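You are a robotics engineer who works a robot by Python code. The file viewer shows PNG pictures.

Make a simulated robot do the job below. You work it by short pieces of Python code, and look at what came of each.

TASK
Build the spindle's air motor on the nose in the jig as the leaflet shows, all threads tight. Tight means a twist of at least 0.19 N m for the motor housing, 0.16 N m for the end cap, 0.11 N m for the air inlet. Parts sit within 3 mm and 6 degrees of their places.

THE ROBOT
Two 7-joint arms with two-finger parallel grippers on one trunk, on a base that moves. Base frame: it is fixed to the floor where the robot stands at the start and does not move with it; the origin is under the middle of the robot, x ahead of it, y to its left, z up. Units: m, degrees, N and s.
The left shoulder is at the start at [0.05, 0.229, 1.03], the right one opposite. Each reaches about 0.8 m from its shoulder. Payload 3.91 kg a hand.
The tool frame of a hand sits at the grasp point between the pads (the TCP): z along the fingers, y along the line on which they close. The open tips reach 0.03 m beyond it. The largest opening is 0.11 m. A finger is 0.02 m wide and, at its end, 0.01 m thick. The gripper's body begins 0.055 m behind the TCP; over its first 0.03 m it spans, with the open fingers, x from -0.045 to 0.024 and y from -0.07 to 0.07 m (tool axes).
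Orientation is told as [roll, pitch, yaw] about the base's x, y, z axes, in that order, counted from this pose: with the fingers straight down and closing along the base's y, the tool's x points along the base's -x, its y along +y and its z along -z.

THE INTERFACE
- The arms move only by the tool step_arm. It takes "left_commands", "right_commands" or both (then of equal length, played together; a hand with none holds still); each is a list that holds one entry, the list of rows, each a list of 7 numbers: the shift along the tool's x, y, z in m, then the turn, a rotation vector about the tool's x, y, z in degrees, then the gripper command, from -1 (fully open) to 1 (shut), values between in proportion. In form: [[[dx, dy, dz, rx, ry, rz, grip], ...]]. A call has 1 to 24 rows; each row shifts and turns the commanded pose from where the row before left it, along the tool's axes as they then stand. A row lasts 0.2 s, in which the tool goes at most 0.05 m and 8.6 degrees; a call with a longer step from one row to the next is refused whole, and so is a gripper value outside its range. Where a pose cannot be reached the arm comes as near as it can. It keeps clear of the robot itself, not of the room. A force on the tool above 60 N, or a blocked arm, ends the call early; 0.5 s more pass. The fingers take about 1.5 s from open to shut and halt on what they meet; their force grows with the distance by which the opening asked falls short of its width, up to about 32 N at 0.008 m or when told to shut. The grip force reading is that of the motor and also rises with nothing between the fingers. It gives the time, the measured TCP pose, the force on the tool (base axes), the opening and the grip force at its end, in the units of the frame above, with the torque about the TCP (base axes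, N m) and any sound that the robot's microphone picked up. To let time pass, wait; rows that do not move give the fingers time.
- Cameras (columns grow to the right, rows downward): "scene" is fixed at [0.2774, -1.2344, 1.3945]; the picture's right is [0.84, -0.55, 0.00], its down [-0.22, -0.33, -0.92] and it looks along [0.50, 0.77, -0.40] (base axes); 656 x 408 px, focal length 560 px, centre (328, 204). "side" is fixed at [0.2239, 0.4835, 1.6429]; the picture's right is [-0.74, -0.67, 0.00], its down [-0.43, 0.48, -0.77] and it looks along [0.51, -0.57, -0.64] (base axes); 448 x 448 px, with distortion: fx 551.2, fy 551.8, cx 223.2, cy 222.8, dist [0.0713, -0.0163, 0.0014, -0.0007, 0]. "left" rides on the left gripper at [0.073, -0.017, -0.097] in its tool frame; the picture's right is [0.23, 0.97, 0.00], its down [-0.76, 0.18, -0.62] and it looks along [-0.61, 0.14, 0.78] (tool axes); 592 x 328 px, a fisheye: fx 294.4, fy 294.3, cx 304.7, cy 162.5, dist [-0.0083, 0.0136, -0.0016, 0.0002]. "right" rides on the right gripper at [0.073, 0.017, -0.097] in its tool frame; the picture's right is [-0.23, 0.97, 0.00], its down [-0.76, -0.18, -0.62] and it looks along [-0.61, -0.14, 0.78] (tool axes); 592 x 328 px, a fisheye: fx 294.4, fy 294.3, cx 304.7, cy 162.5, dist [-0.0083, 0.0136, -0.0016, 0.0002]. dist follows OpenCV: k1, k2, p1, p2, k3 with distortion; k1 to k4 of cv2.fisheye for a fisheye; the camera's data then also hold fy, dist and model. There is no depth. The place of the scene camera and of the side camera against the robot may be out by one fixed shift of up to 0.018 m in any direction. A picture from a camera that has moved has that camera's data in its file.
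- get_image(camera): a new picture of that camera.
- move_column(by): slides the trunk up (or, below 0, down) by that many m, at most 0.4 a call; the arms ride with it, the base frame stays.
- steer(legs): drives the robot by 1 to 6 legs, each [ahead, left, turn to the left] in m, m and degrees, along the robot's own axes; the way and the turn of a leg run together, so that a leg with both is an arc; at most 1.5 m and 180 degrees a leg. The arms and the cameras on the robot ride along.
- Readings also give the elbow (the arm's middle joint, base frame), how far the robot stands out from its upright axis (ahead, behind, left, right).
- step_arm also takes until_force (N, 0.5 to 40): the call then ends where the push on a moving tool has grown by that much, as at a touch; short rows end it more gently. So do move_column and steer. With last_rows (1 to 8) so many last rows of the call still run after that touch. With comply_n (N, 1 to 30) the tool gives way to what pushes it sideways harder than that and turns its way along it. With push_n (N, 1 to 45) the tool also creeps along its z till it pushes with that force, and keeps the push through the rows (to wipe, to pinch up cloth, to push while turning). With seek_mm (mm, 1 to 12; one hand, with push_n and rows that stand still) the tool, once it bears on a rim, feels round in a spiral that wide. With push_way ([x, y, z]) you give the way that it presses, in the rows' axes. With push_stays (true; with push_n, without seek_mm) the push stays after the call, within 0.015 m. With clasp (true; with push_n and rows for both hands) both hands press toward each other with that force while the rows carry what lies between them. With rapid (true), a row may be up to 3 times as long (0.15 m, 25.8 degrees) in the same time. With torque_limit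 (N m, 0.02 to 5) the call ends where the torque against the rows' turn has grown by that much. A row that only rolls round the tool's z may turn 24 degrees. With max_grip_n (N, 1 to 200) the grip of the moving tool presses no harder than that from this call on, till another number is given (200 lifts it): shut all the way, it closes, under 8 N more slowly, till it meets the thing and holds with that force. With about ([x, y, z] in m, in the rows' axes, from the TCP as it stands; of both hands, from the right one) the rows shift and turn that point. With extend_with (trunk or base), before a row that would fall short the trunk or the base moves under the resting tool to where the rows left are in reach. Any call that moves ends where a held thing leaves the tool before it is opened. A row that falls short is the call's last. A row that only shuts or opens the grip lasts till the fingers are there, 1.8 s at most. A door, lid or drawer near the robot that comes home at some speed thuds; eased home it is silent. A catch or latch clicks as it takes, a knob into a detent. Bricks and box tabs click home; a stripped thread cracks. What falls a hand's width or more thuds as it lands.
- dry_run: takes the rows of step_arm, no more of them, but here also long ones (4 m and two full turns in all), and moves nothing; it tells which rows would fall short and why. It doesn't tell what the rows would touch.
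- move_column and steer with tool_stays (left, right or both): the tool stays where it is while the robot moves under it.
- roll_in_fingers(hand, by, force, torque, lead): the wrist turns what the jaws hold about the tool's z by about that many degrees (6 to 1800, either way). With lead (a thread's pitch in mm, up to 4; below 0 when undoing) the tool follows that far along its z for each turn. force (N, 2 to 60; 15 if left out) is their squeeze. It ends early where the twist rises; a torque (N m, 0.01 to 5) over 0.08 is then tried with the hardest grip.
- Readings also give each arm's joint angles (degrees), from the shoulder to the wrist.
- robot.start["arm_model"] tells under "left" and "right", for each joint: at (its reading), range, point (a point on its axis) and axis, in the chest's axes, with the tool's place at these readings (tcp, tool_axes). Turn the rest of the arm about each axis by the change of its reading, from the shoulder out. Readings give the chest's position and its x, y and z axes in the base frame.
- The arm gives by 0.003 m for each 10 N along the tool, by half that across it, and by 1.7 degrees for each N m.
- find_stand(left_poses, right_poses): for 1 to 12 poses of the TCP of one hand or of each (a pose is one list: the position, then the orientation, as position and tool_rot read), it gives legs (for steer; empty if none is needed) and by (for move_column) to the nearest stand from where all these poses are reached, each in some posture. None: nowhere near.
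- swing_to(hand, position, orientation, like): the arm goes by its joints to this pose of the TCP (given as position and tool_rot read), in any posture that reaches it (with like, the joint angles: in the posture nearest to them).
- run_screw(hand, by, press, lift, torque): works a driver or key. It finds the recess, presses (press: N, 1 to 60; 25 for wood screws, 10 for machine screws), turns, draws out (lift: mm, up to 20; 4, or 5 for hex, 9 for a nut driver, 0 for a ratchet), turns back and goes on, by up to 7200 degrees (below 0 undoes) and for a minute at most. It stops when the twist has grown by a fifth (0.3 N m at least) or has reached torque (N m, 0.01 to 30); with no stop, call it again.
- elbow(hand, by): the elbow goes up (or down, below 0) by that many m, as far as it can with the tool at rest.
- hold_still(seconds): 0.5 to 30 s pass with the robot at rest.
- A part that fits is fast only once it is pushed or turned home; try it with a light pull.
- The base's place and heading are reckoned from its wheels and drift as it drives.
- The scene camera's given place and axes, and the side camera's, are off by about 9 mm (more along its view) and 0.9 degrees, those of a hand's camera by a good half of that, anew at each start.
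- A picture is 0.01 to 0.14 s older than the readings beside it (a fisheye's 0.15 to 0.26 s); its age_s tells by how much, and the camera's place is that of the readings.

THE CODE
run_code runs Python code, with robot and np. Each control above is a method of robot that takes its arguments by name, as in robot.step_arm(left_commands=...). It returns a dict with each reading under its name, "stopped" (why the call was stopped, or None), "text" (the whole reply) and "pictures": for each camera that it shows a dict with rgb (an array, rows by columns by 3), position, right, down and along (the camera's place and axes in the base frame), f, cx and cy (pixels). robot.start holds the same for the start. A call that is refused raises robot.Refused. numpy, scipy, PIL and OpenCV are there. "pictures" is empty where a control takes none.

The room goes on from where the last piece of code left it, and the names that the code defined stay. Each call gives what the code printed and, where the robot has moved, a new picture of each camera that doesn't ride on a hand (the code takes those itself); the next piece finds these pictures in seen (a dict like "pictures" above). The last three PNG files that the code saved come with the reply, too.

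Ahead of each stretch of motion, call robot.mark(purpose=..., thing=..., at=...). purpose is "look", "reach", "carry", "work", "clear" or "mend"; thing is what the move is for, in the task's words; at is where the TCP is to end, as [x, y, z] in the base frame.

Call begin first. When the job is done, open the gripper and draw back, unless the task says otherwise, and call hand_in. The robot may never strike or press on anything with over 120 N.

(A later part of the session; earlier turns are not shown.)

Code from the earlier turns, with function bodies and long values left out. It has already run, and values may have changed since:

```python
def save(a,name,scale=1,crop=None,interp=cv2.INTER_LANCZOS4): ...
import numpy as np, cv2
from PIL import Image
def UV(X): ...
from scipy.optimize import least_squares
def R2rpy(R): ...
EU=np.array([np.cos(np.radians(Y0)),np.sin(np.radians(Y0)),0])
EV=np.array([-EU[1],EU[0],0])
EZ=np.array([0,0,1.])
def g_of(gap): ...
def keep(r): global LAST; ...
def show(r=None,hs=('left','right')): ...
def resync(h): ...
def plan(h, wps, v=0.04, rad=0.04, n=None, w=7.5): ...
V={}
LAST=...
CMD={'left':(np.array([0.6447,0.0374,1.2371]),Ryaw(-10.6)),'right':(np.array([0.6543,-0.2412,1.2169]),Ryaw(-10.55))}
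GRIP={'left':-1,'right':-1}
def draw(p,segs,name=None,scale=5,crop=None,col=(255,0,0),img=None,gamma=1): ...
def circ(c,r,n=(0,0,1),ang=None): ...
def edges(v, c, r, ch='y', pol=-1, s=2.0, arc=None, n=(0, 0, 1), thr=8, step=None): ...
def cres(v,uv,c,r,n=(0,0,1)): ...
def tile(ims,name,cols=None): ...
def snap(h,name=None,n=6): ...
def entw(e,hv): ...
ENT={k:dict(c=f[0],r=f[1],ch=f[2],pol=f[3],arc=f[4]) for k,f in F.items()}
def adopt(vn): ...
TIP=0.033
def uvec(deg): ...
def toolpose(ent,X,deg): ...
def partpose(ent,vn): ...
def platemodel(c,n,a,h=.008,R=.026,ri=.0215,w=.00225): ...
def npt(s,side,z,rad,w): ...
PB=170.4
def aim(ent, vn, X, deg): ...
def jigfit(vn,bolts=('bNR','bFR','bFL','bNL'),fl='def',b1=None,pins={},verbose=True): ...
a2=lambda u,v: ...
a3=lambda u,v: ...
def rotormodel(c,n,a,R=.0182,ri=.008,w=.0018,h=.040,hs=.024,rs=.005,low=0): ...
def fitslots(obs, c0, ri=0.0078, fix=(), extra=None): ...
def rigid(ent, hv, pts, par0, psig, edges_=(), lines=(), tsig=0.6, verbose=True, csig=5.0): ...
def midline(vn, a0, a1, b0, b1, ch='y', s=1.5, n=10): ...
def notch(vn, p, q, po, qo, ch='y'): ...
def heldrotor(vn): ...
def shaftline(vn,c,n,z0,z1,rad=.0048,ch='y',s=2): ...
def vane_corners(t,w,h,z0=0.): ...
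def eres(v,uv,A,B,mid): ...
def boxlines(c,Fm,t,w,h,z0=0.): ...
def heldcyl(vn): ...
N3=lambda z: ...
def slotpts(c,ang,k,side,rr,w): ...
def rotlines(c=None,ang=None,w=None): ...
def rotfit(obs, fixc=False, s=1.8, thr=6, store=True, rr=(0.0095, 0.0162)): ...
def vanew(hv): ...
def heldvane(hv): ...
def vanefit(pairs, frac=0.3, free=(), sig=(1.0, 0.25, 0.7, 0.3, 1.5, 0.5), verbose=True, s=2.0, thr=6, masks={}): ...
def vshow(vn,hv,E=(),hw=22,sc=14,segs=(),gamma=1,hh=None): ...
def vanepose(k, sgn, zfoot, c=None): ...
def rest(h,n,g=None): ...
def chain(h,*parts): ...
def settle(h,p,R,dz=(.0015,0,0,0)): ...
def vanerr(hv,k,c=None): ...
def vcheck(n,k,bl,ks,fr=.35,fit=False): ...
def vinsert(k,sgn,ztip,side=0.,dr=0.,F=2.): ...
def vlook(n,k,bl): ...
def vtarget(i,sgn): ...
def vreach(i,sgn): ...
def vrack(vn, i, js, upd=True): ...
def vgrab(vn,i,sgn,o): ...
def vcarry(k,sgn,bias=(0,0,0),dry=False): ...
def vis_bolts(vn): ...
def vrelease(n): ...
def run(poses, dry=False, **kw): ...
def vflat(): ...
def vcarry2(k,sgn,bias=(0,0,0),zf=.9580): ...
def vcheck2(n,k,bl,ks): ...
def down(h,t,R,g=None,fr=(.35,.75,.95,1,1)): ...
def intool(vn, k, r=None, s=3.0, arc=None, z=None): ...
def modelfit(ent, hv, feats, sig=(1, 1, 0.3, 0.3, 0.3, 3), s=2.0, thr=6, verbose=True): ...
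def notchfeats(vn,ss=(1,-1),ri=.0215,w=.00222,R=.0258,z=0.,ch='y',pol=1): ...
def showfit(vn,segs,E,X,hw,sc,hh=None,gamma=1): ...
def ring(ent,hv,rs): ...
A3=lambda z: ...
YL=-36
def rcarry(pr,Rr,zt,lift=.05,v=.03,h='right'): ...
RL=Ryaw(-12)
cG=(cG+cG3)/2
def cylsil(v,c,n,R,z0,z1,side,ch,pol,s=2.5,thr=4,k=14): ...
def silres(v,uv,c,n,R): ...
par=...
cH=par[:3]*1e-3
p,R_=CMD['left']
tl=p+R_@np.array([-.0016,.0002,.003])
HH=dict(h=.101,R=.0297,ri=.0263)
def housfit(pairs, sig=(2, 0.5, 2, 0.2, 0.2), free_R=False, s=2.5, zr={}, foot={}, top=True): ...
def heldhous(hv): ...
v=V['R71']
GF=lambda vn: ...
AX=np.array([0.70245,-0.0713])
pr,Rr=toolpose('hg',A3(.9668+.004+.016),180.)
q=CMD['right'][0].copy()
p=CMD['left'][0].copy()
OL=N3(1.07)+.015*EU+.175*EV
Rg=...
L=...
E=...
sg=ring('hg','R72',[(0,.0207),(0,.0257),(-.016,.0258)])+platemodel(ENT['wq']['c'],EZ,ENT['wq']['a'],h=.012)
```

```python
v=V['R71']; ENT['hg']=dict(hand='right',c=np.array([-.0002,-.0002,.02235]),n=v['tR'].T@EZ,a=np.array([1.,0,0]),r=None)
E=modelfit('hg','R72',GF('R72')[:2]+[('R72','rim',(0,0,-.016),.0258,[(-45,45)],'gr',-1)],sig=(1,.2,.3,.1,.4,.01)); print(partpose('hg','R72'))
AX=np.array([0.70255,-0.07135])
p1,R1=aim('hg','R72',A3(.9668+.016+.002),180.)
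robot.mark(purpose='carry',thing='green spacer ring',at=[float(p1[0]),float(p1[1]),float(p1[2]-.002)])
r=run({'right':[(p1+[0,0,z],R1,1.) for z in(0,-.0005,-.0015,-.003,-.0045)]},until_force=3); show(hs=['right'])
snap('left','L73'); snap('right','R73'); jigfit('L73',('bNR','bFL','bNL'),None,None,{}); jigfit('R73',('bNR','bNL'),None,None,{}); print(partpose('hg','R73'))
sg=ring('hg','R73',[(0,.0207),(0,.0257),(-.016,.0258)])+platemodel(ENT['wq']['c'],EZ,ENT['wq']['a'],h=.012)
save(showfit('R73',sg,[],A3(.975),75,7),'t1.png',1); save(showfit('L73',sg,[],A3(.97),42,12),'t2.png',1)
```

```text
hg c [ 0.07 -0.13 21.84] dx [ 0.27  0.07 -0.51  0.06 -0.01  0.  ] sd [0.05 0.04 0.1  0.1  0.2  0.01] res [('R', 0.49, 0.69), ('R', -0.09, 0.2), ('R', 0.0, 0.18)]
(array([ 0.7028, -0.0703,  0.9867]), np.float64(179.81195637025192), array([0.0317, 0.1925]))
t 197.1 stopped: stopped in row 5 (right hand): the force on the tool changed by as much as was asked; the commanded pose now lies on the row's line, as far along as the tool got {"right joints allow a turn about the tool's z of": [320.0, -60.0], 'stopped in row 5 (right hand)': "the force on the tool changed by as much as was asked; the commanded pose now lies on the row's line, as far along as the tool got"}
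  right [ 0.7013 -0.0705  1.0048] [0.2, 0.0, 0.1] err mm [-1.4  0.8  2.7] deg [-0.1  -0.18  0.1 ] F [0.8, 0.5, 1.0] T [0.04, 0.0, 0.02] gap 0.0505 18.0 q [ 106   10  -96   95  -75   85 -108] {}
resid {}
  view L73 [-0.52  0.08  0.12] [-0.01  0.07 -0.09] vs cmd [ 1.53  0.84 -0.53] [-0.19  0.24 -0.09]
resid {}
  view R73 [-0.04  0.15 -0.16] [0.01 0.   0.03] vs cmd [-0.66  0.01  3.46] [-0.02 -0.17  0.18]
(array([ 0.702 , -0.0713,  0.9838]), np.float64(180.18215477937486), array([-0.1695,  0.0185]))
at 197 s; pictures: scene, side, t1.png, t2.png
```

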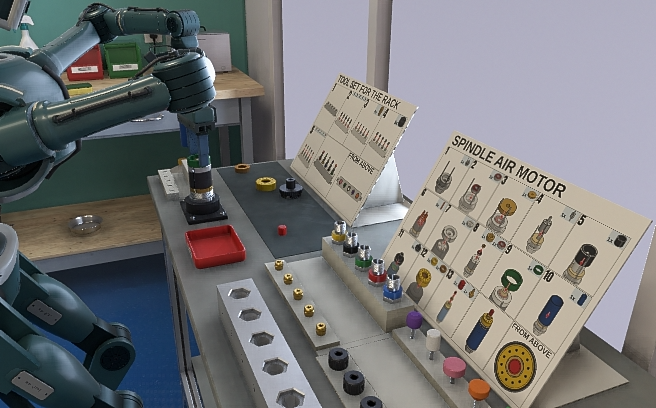

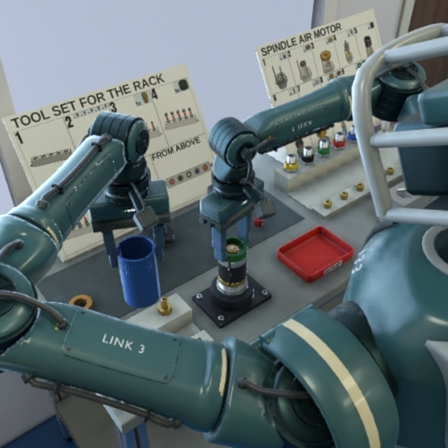

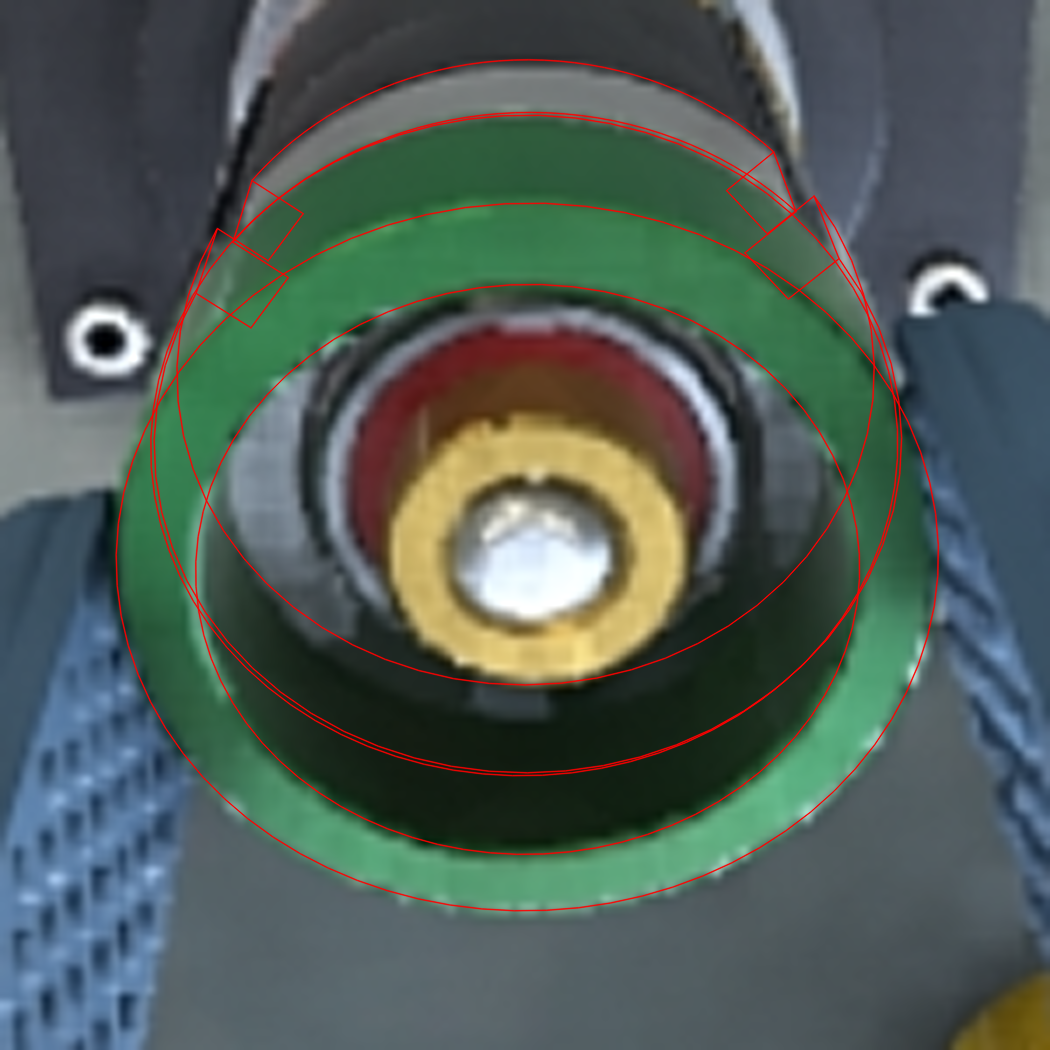

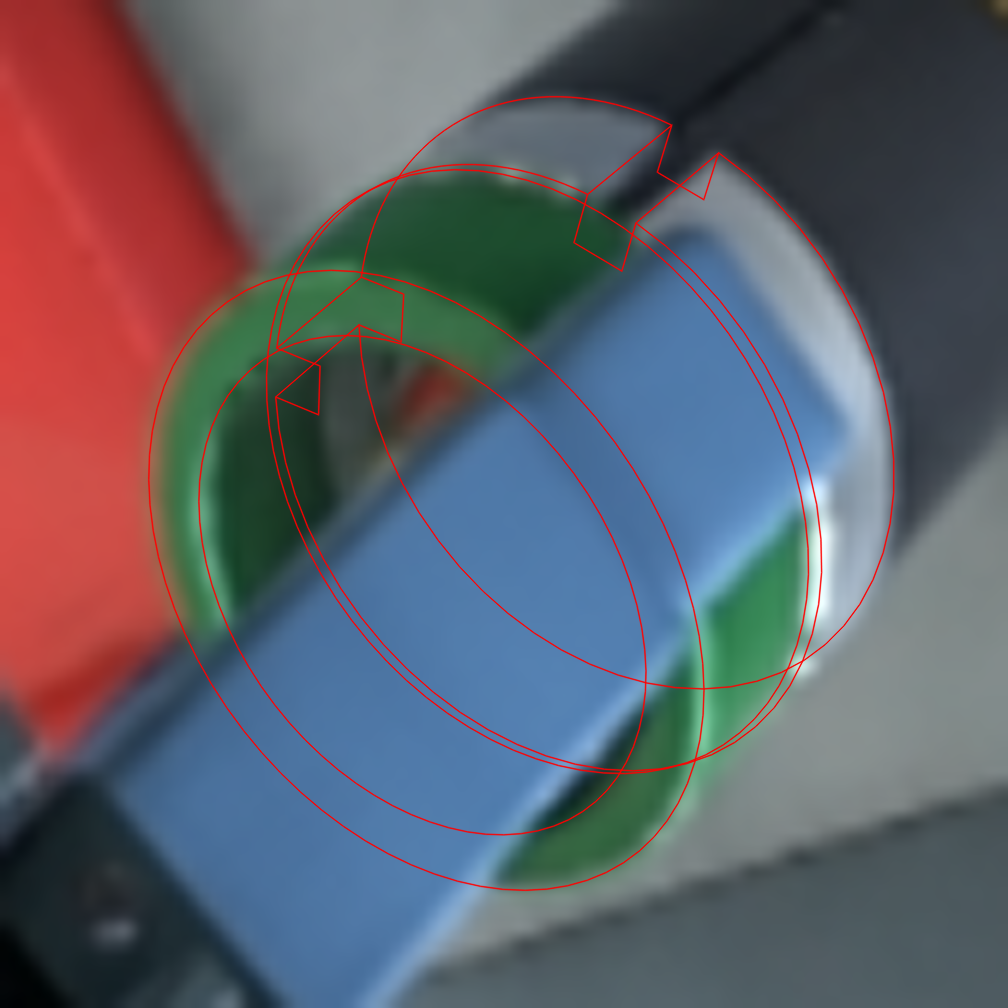

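```python
adopt('R73'); adopt('L73')
E=housfit([('L73','L73')],sig=(1,.3,1,.2,1.),foot={'L73':[(-55,55)]})
OBSR=N3(1.025)+.012*EU-.20*EV
pl,Rl=toolpose('hh',A3(.983+.005+HH['h']),180-30.); print(pl,R2rpy(Rl))
q=CMD['right'][0].copy(); p=CMD['left'][0].copy()
Rg=chain('right',lambda:rest('right',2,g_of(.063)),lambda:[(q+[0,0,z],CMD['right'][1],GRIP['right']) for z in(.007,.019)],lambda:plan('right',[(np.r_[q[:2],1.032],None,None),(OBSR,14,None)],v=.03,rad=.006))
L=chain('left',lambda:rest('left',5),lambda:plan('left',[(np.r_[(p*.6+pl*.4)[:2],pl[2]+.01],Rl,None),(pl+[0,0,.008],None,None)],v=.026,rad=.04))+settle('left',pl,Rl,(.003,0,0,0))
for i,a in enumerate(L):
    b=Rg[min(i,len(Rg)-1)]; print(round(np.linalg.norm((a[0]-b[0])[:2]),3),'L r %.3f foot %.3f'%(np.linalg.norm(a[0][:2]-AX),a[0][2]-.107),'R r %.3f tips %.3f'%(np.linalg.norm(b[0][:2]-AX),b[0][2]-TIP))
save(showfit('L73',heldhous('L73'),E,entw(ENT['hh'],V['L73'])[0]-[0,0,.025],95,5),'t1.png',1)
run({'left':list(L),'right':list(Rg)},dry=True)
```

```text
top [0.05 0.08 6.22] foot [  0.    -0.27 107.22] R 29.96 dx [-0.02 -0.02  0.18  0.28  0.15 -0.01] sd [0.11 0.06 0.17 0.07 0.06 0.01] [('L', 'sil', 13, -0.49), ('L', 'sil', 14, -0.19), ('L', 'foot', 37, 0.1), ('L', 'in', 89, 0.2)]
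[ 0.7026 -0.0715  1.0952] [  0.1933   0.0307 -30.    ]
0.177 L r 0.177 foot 0.962 R r 0.001 tips 0.973
0.177 L r 0.177 foot 0.962 R r 0.001 tips 0.973
0.177 L r 0.177 foot 0.962 R r 0.001 tips 0.980
0.177 L r 0.177 foot 0.962 R r 0.001 tips 0.992
0.185 L r 0.177 foot 0.962 R r 0.009 tips 0.999
0.2 L r 0.165 foot 0.968 R r 0.036 tips 0.998
0.206 L r 0.144 foot 0.979 R r 0.062 tips 0.997
0.21 L r 0.122 foot 0.989 R r 0.089 tips 0.996
0.214 L r 0.099 foot 0.995 R r 0.116 tips 0.995
0.217 L r 0.075 foot 0.997 R r 0.143 tips 0.994
0.22 L r 0.051 foot 0.997 R r 0.170 tips 0.993
0.217 L r 0.027 foot 0.997 R r 0.190 tips 0.992
0.21 L r 0.009 foot 0.996 R r 0.201 tips 0.992
0.2 L r 0.000 foot 0.996 R r 0.201 tips 0.992
0.2 L r 0.000 foot 0.991 R r 0.201 tips 0.992
0.2 L r 0.000 foot 0.988 R r 0.201 tips 0.992
0.2 L r 0.000 foot 0.988 R r 0.201 tips 0.992
0.2 L r 0.000 foot 0.988 R r 0.201 tips 0.992
every row is in reach
at 197 s; pictures: scene, side, t1.png
```

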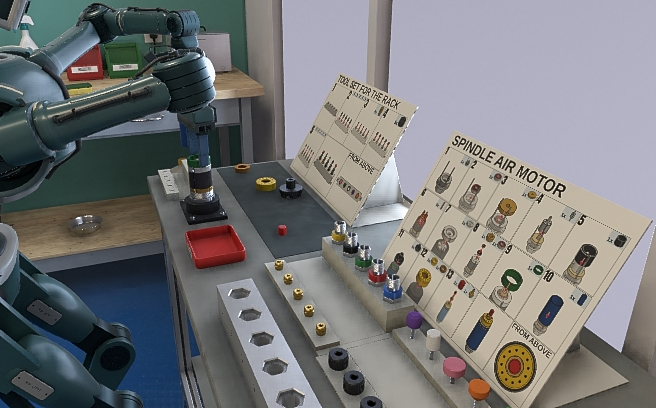

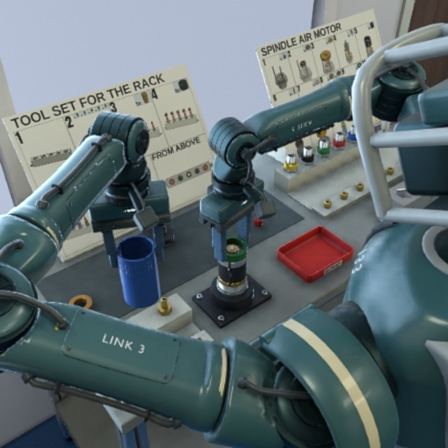

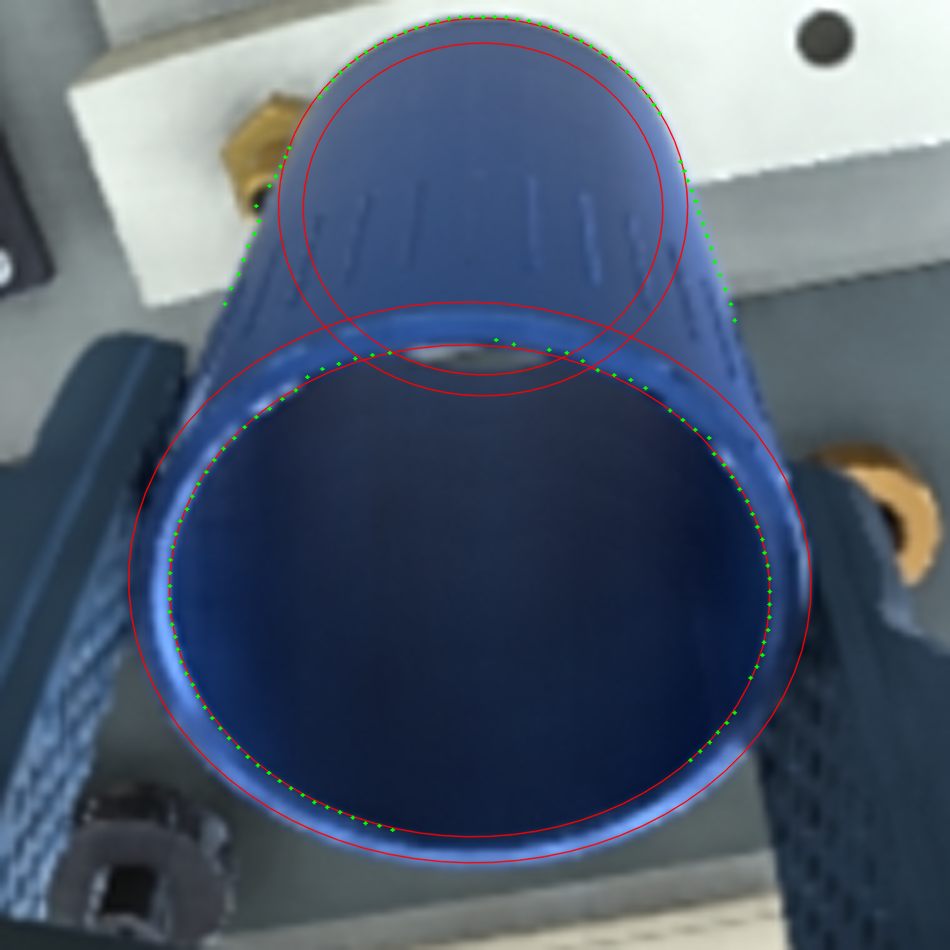

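```python
robot.mark(purpose='carry',thing='motor housing',at=[float(x) for x in pl])
r=run({'left':list(L),'right':list(Rg)}); show()
snap('left','L74'); snap('right','R74'); jigfit('R74',('bNR','bFR','bNL'),None,None,{})
ENT['wg']=dict(c=np.array([.7023,-.0714,.9828]),n=EZ.copy(),a=uvec(PB),r=None)
stack=lambda:[circ(ENT['wg']['c']-[0,0,z],.0258) for z in(0,.016)]+[circ(A3(.9546),.026),circ(A3(.9144),.026),circ(ENT['flange']['c'],.0289)]
save(draw(V['L74'],heldhous('L74')+[ENT[b]['c'] for b in('bNR','bFR','bFL','bNL')]+stack(),None,2.5),'t1.png',1)
save(draw(V['R74'],heldhous('L74')+stack(),None,6,(410,20,592,210)),'t2.png',1)
```

```text
t 201.1 stopped: None {"left joints allow a turn about the tool's z of": [230.0, -150.0], "right joints allow a turn about the tool's z of": [330.0, -30.0]}
  left [ 0.7016 -0.071   1.0954] [0.4, 0.1, -30.2] err mm [-1.   0.5  0.2] deg [ 0.21 -0.04 -0.2 ] F [0.9, -1.1, -1.4] T [0.0, -0.02, 0.0] gap 0.0589 19.3 q [ 121   19 -100   97  119  -88   55] {'left_mean force': [-0.18, -0.12, -1.56]}
  right [ 0.6774 -0.2706  1.0246] [0.3, 0.0, 13.7] err mm [-0.1 -0.3 -0.4] deg [ 0.29  0.07 -0.3 ] F [-0.2, -1.0, 0.1] T [0.02, 0.02, -0.02] gap 0.0634 0.1 q [ 106   45  -95  110  -77   92 -139] {'right_mean force': [0.05, 0.11, -0.22]}
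resid {}
  view R74 [ 0.68 -0.16 -0.22] [-0.1  -0.07 -0.04] vs cmd [ 0.59 -0.59 -0.56] [ 0.21 -0.01 -0.3 ]
at 201 s; pictures: scene, side, t1.png, t2.png
```

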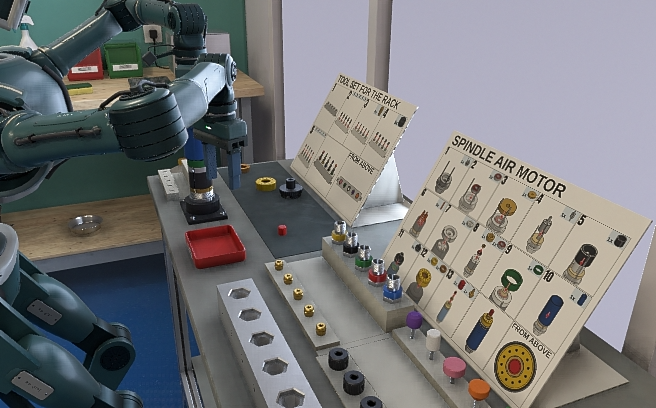

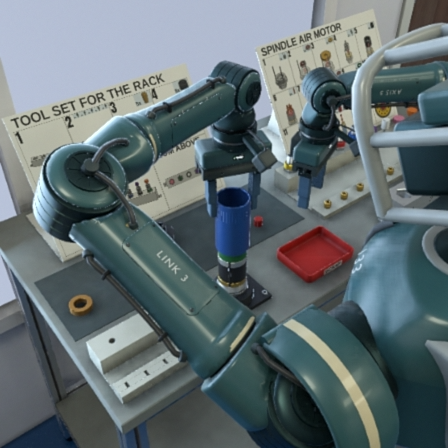

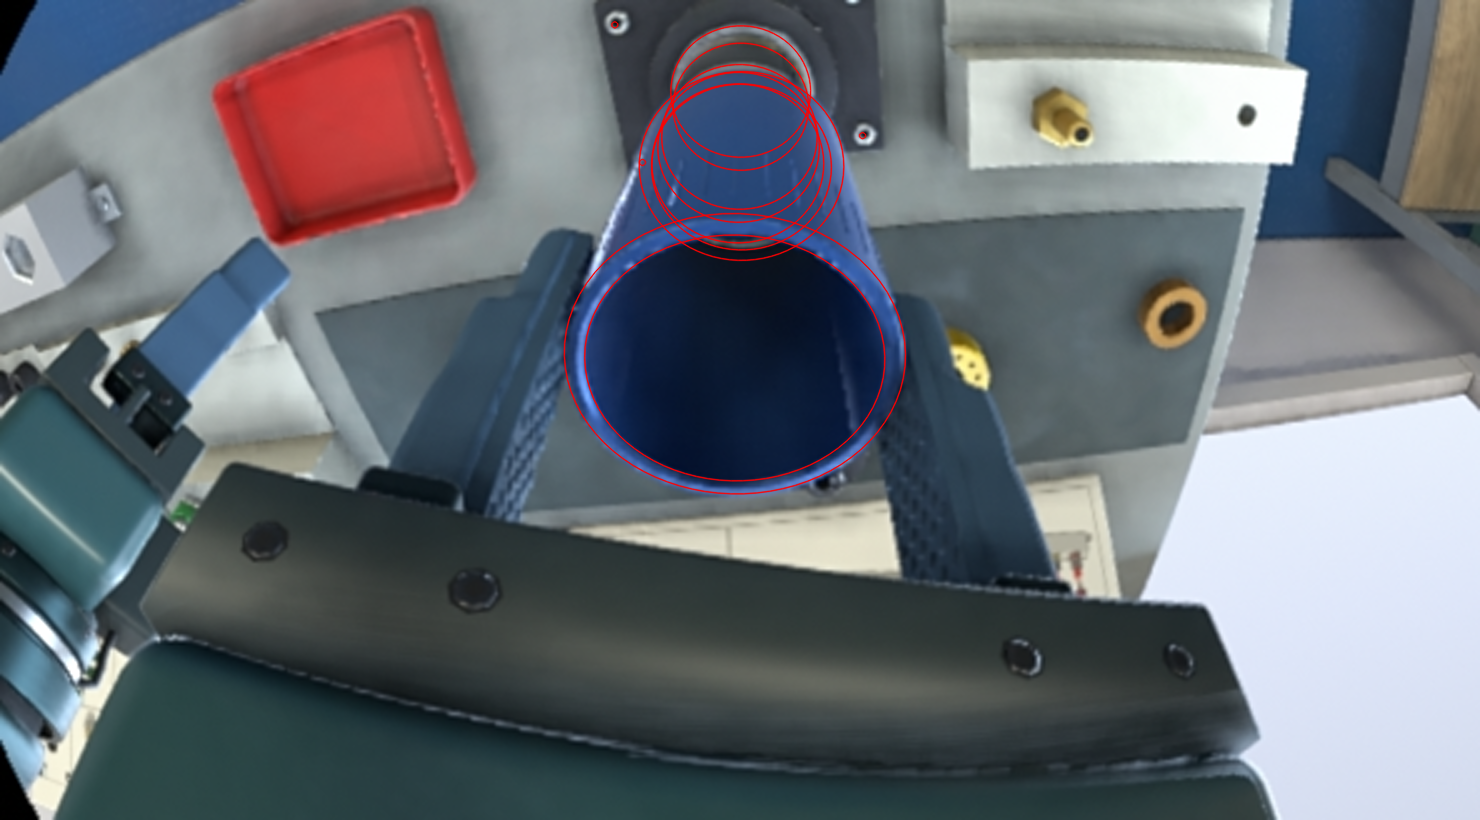

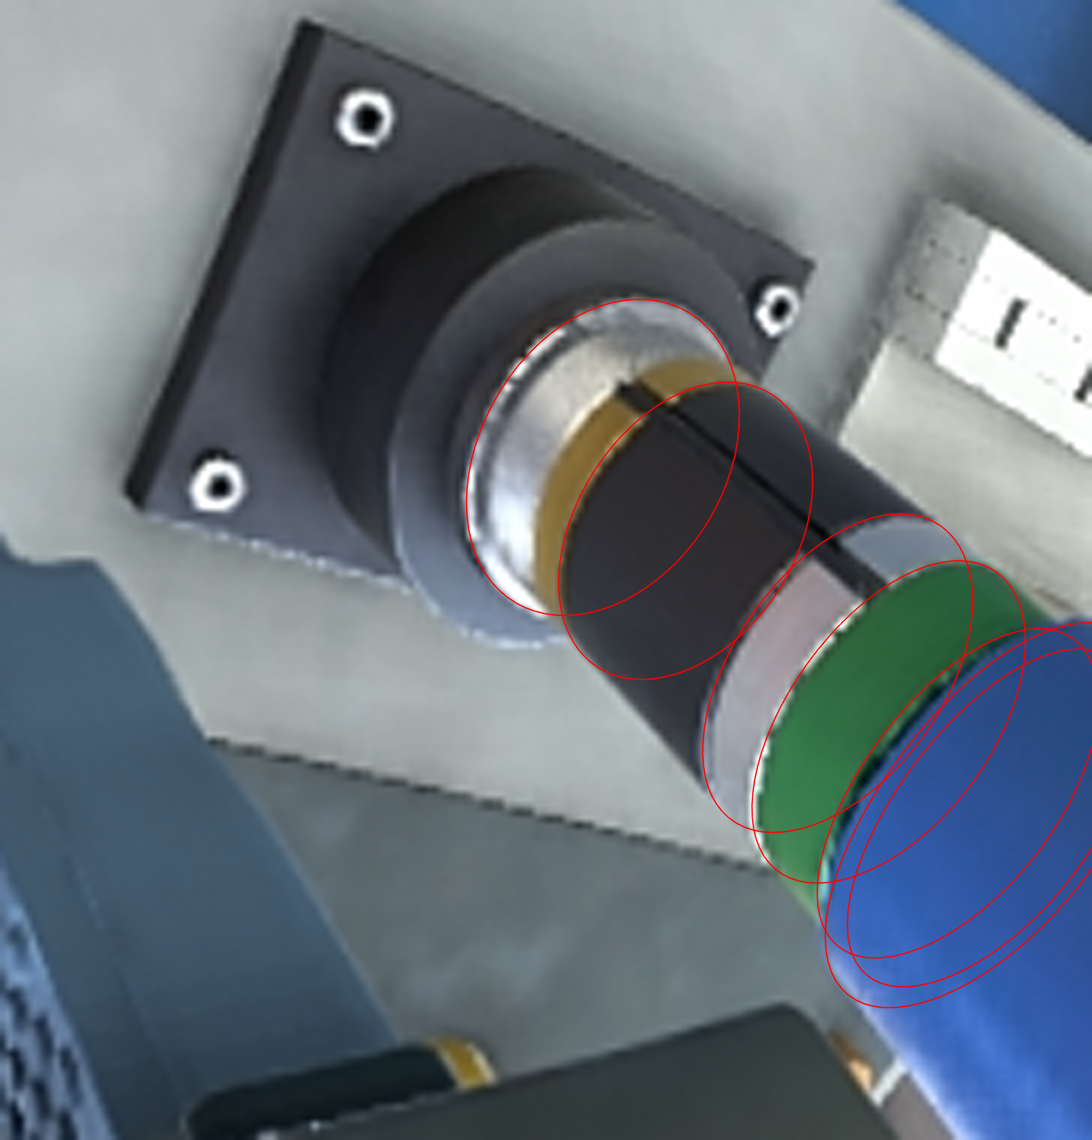

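```python
jigfit('L74',('bNR','bFL'),[(-70,70)],None,{})
def hpose(hv):
    c,n=entw(ENT['hh'],V[hv]); print('foot',np.round((c-n*HH['h'])*1e3,2),'top',np.round(c*1e3,2),'lean',np.round(np.degrees(n[:2]),2))
hpose('L74')
E=housfit([('L74','L74'),('R74','L74')],sig=(.5,.3,1,.15,.5),zr={'R74':(None,(-.097,-.075))},foot={'R74':[(-85,75)]}); hpose('L74')
E2=modelfit('wg',None,[('R74','rim',(0,0,-.016),.0258,[(-70,70)],'gr',-1),('R74','rim',(0,0,-.016),.0258,[(-70,70)],'gr',-1)],sig=(.6,.6,.3,.01,.01,.01))
for sd in(1,-1):
    for nm,z0,z1,ch,pol in(('green',-.014,-.004,'gr',-1),('cyl',-.064,-.032,'y',1)):
        uv=cylsil(V['R74'],ENT['wg']['c'],EZ,.0258,z0,z1,sd,ch,pol); 
        if len(uv): print(sd,nm,len(uv),round(float(np.median(silres(V['R74'],uv,A3(.98),EZ,.026))),2))
save(showfit('L74',heldhous('L74')+stack()[-2:],E,A3(.97),62,9,50),'t1.png',1); save(showfit('R74',heldhous('L74')+stack()[:2],E+E2,A3(.98),50,11),'t2.png',1)
```

```text
resid {}
  view L74 [ 0.26 -0.54 -0.19] [-0.09 -0.05 -0.01] vs cmd [-0.51  0.54  0.53] [ 0.04 -0.05 -0.19]
foot [702.14 -70.73 988.53] top [ 702.05  -70.81 1089.53] lean [-0.05 -0.04]
top [-0.31  0.07  6.79] foot [  0.19  -0.26 107.78] R 29.95 dx [-0.37 -0.01  0.57 -0.32 -0.01 -0.  ] sd [0.08 0.06 0.11 0.06 0.06 0.01] [('L', 'sil', 14, -0.3), ('L', 'sil', 14, -0.14), ('L', 'foot', 37, 0.1), ('L', 'in', 106, 0.49), ('R', 'foot', 43, 0.34)]
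foot [701.98 -70.63 987.96] top [ 702.37  -71.   1088.96] lean [ 0.22 -0.21]
wg c [702.34 -70.53 982.89] dx [ 0.04  0.87  0.09 -0.    0.   -0.  ] sd [0.14 0.3  0.24 0.01 0.01 0.01] res [('R', -0.0, 0.12), ('R', -0.0, 0.12)]
1 green 13 -0.63
1 cyl 14 -0.24
-1 green 10 0.05
-1 cyl 14 -0.11
at 201 s; pictures: t1.png, t2.png
```

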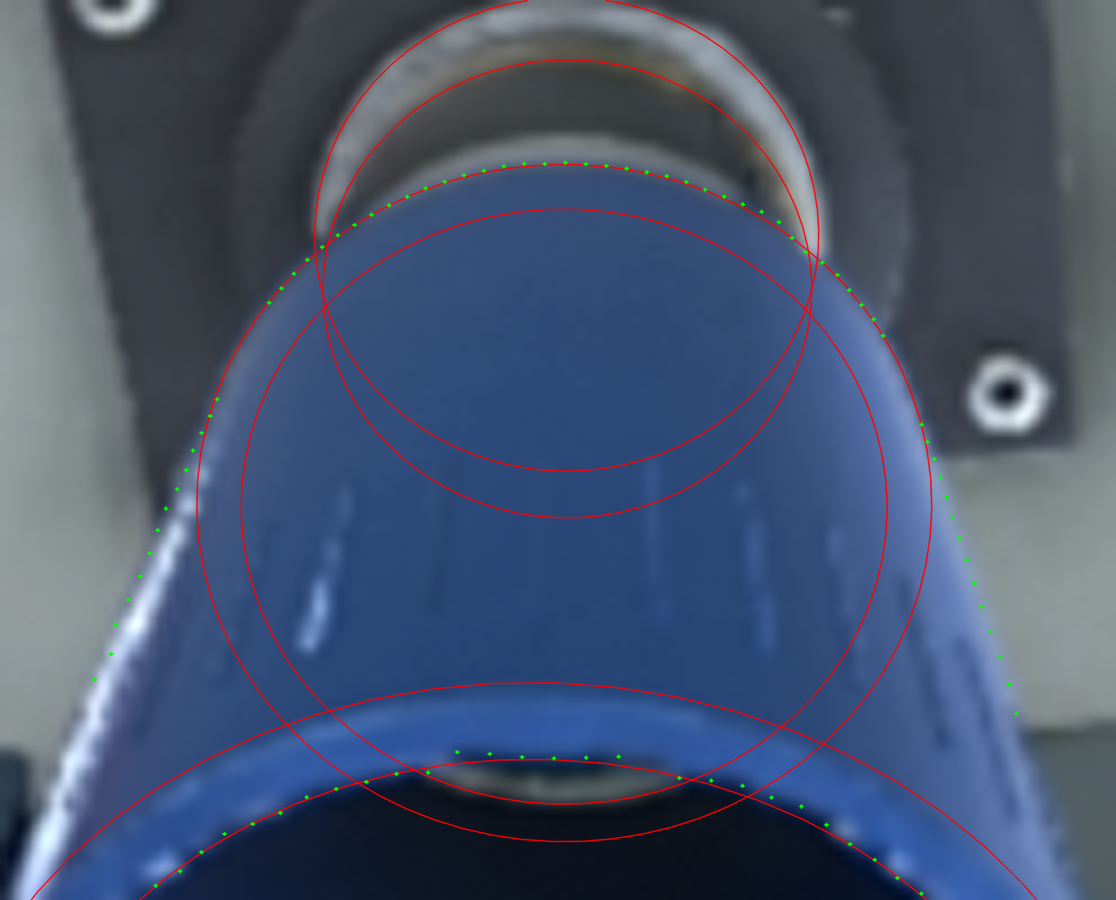

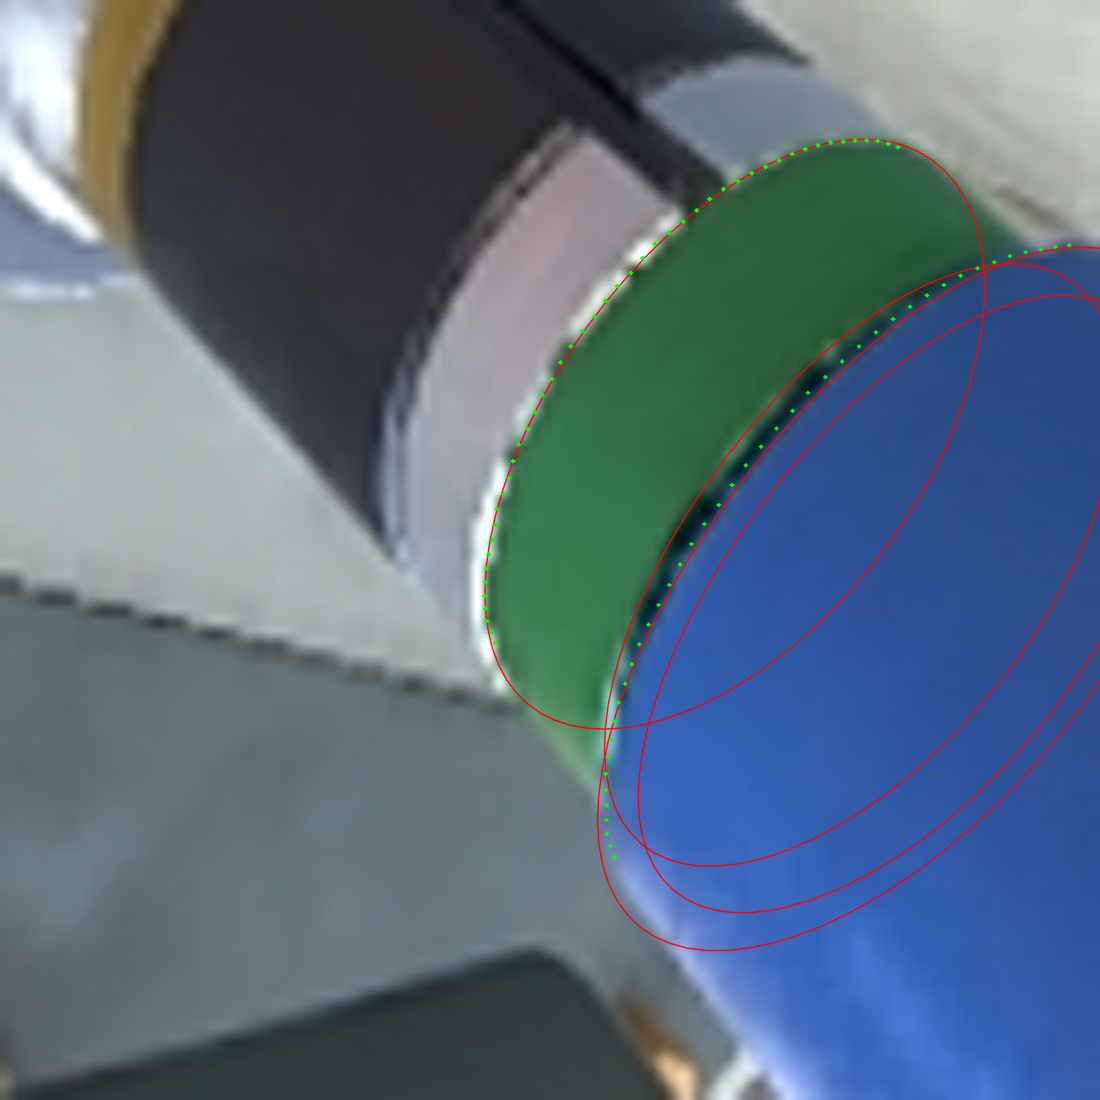

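```python
ENT['hh']['c']=np.array([-.00013,.00007,.0065]); n=np.array([-.0028,.0033,-1.]); ENT['hh']['n']=n/np.linalg.norm(n); hpose('L74')
AX=np.array([0.70245,-0.0714])
p1,R1=aim('hh','L74',A3(.9855+HH['h']),180-30.2); print((p1-CMD['left'][0])*1e3)
zs=[0,-.0015,-.0035,-.007]+list(-np.arange(.0118,.0935,.0048)); print(len(zs),.9855+zs[-1])
robot.mark(purpose='carry',thing='motor housing',at=[float(p1[0]),float(p1[1]),float(p1[2]-.082)])
r=run({'left':[(p1+[0,0,z],R1,1.) for z in zs]},until_force=5); show(hs=['left'])
snap('left','L75'); snap('right','R75'); jigfit('R75',('bNR','bFR','bNL'),None,None,{}); jigfit('L75',('bNR','bFL','bNL'),None,None,{}); hpose('L75')
save(draw(V['L75'],heldhous('L75')+stack()[-1:],None,2.5),'t1.png',1); save(draw(V['R75'],heldhous('L75')+stack()[-2:],None,6,(410,20,592,210)),'t2.png',1)
```

```text
foot [702.02 -70.65 988.25] top [ 702.21  -70.9  1089.24] lean [ 0.11 -0.14]
[ 0.2286 -0.4812 -2.7452]
22 0.8921
t 206.2 stopped: stopped in row 22 (left hand): the force on the tool changed by as much as was asked; the commanded pose now lies on the row's line, as far along as the tool got {"left joints allow a turn about the tool's z of": [230.0, -140.0], 'stopped in row 22 (left hand)': "the force on the tool changed by as much as was asked; the commanded pose now lies on the row's line, as far along as the tool got"}
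  left [ 0.7013 -0.0727  1.0047] [0.2, -0.5, -30.1] err mm [-1.  -1.3  5.1] deg [-0.16 -0.3   0.1 ] F [-1.7, 0.2, -2.0] T [-0.01, 0.0, -0.04] gap 0.0588 18.9 q [ 114   19 -106  103  110  -78   59] {}
resid {}
  view R75 [ 0.74 -0.34 -0.2 ] [-0.11 -0.09 -0.06] vs cmd [ 0.65 -0.72 -0.54] [ 0.2  -0.03 -0.33]
resid {}
  view L75 [ 0.56  0.03 -0.28] [ 0.01 -0.05 -0.09] vs cmd [ 0.36 -0.3   4.53] [-0.2  -0.26  0.04]
foot [703.31 -72.06 896.63] top [702.84 -71.72 997.63] lean [-0.26  0.2 ]
at 206 s; pictures: scene, side, t1.png, t2.png
```

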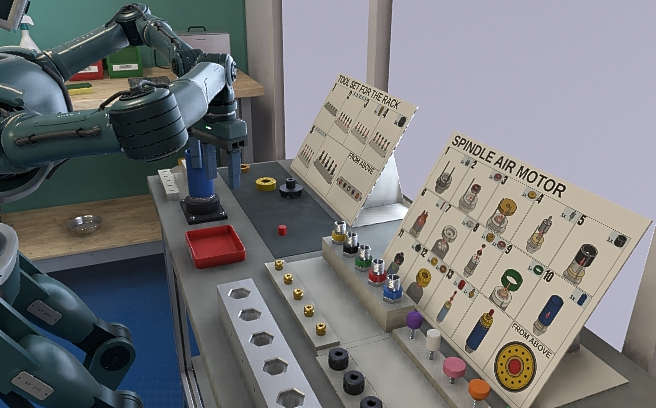

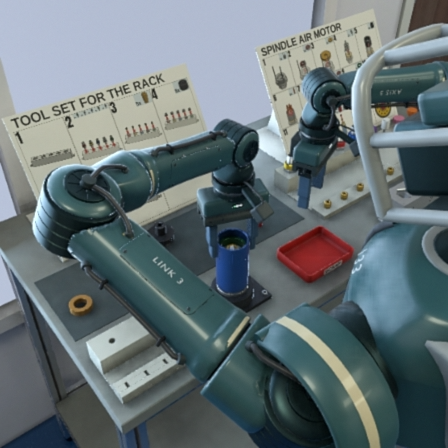

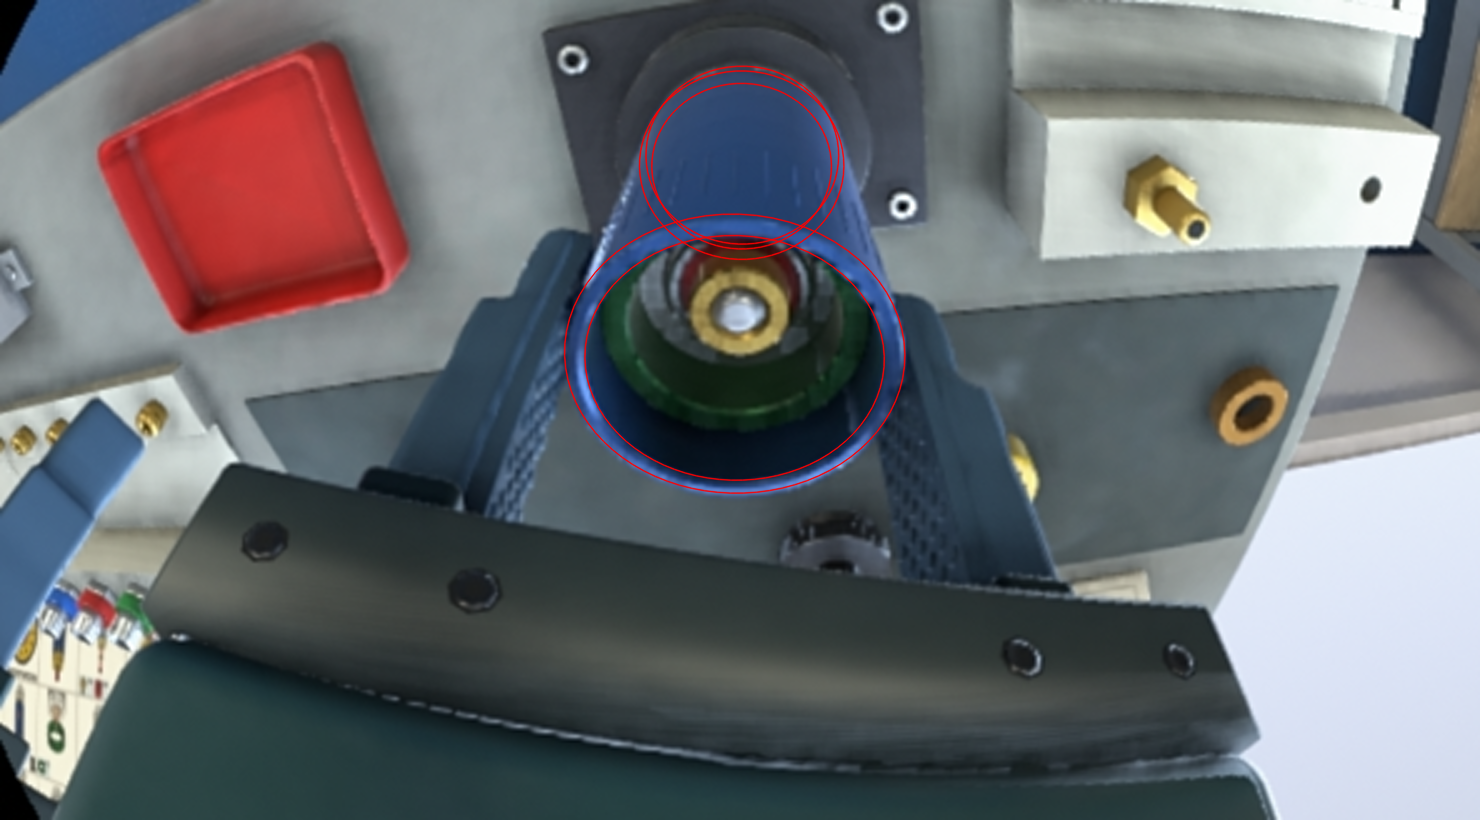

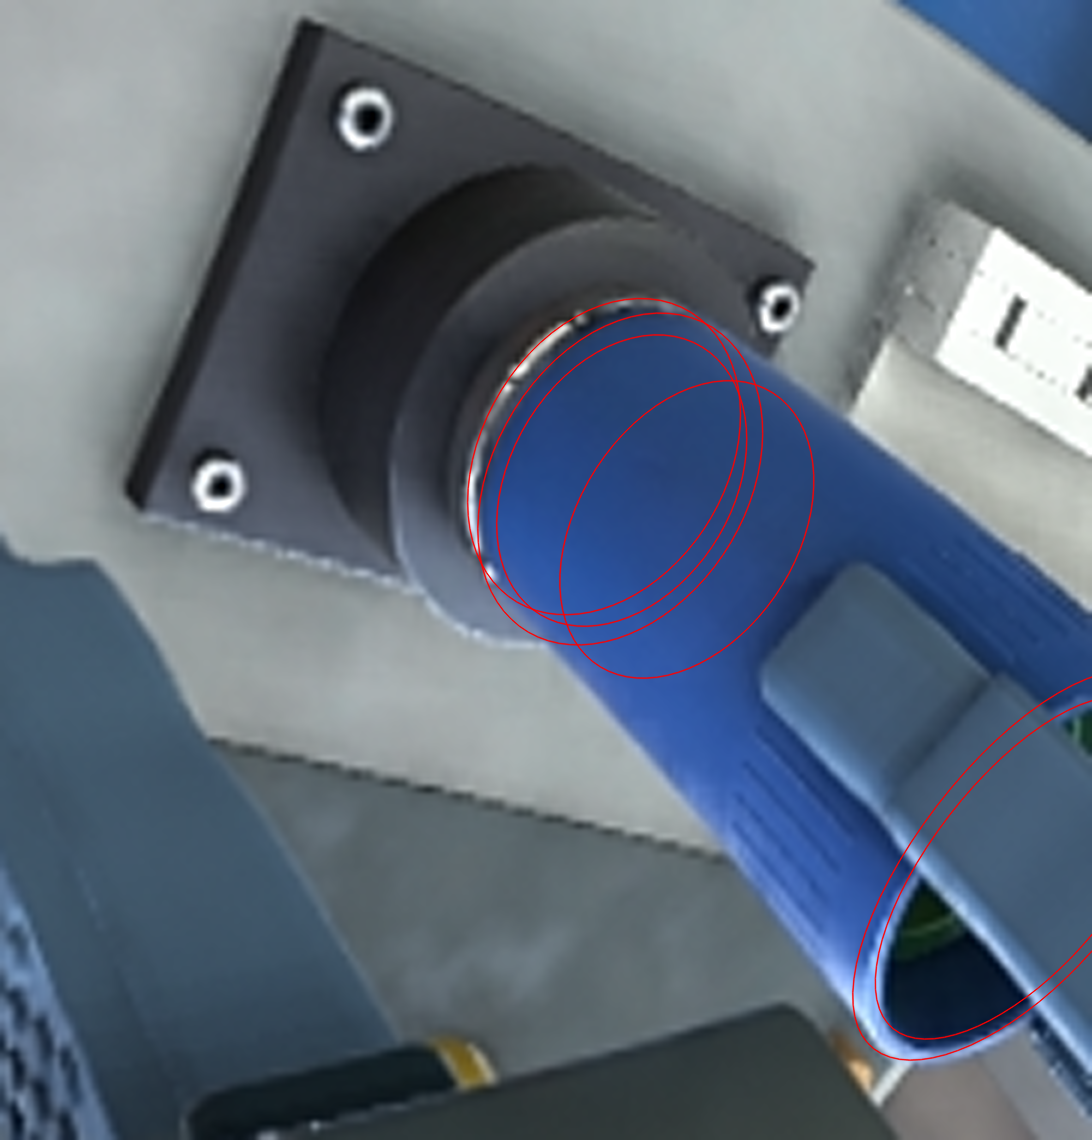

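```python
adopt('L75'); z0=LAST['left_position'][2]
robot.mark(purpose='work',thing='motor housing',at=[float(x) for x in CMD['left'][0]])
rows=[[0,0,0,0,0,0,1.]]+[[0,0,0,0,0,a,1.] for a in(8,16,22,24,24,24,24,24,24,18,8)]
r=keep(robot.step_arm(left_commands=[rows],push_n=3,torque_limit=.15,max_grip_n=10)); print(r['text'][:1500])
resync('left'); show(hs=['left']); print('sank',(z0-r['left_position'][2])*1e3)
snap('left','L76'); snap('right','R76'); jigfit('R76',('bNR','bFR','bNL'),None,None,{})
tile([draw(V[n_],[],None,8,(470,50,592,210)) for n_ in('R75','R76')],'t1.png'); save(np.array(Image.open('t1.png')),'t1.png',.8); save(V['L76']['rgb'],'t2.png',2.5)
```

```text
time_s: 209.3
left_position: [0.7013, -0.0718, 1.0037]
left_tool_rot: [0.1, 0.0, 113.6]
left_ft_force: [-2.1, 2.3, 0.3]
left_ft_torque: [-0.03, 0.03, 0.05]
left_finger_gap: 0.0589
left_gripper_force: 10.1
left_joint angles: [95.7, 21.1, -85.4, 102.6, 96.7, -95.2, -153.7]
left_elbow: [0.6953, 0.2257, 1.1652]
right_position: [0.6772, -0.2703, 1.0248]
right_tool_rot: [0.3, 0.0, 13.7]
right_ft_force: [0.2, -0.2, -0.3]
right_ft_torque: [-0.02, 0.0, -0.01]
right_finger_gap: 0.0634
right_gripper_force: 0.1
right_joint angles: [106.5, 45.4, -94.9, 110.5, -76.5, 92.2, -139.4]
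right_elbow: [0.4891, -0.5038, 1.1951]
left joints allow a turn about the tool's z of: [10.0, -330.0]
trunk travel left (down, up): [-0.353, 0.15]
robot x, y, heading: [0.2979, -0.0257, -10.6]
stands out: [0.486, 0.295, 0.376, 0.496]
chest position: [0.2969, -0.0252, 1.1331]
chest axes: [[0.983, -0.1834, 0.0003], [0.1834, 0.983, -0.0002], [-0.0002, 0.0003, 1.0]]
t 209.3 stopped: None {"left joints allow a turn about the tool's z of": [10.0, -330.0]}
  left [ 0.7013 -0.0718  1.0037] [0.1, 0.0, 113.6] err mm [0. 0. 0.] deg [0. 0. 0.] F [-2.1, 2.3, 0.3] T [-0.03, 0.03, 0.05] gap 0.0589 10.1 q [  96   21  -85  103   97  -95 -154] {}
sank 0.9999999999998899
resid {}
  view R76 [ 0.65 -0.2  -0.13] [-0.08 -0.08 -0.04] vs cmd [ 0.32 -0.34 -0.31] [ 0.22 -0.03 -0.3 ]
at 209 s; pictures: scene, side, t1.png, t2.png
```

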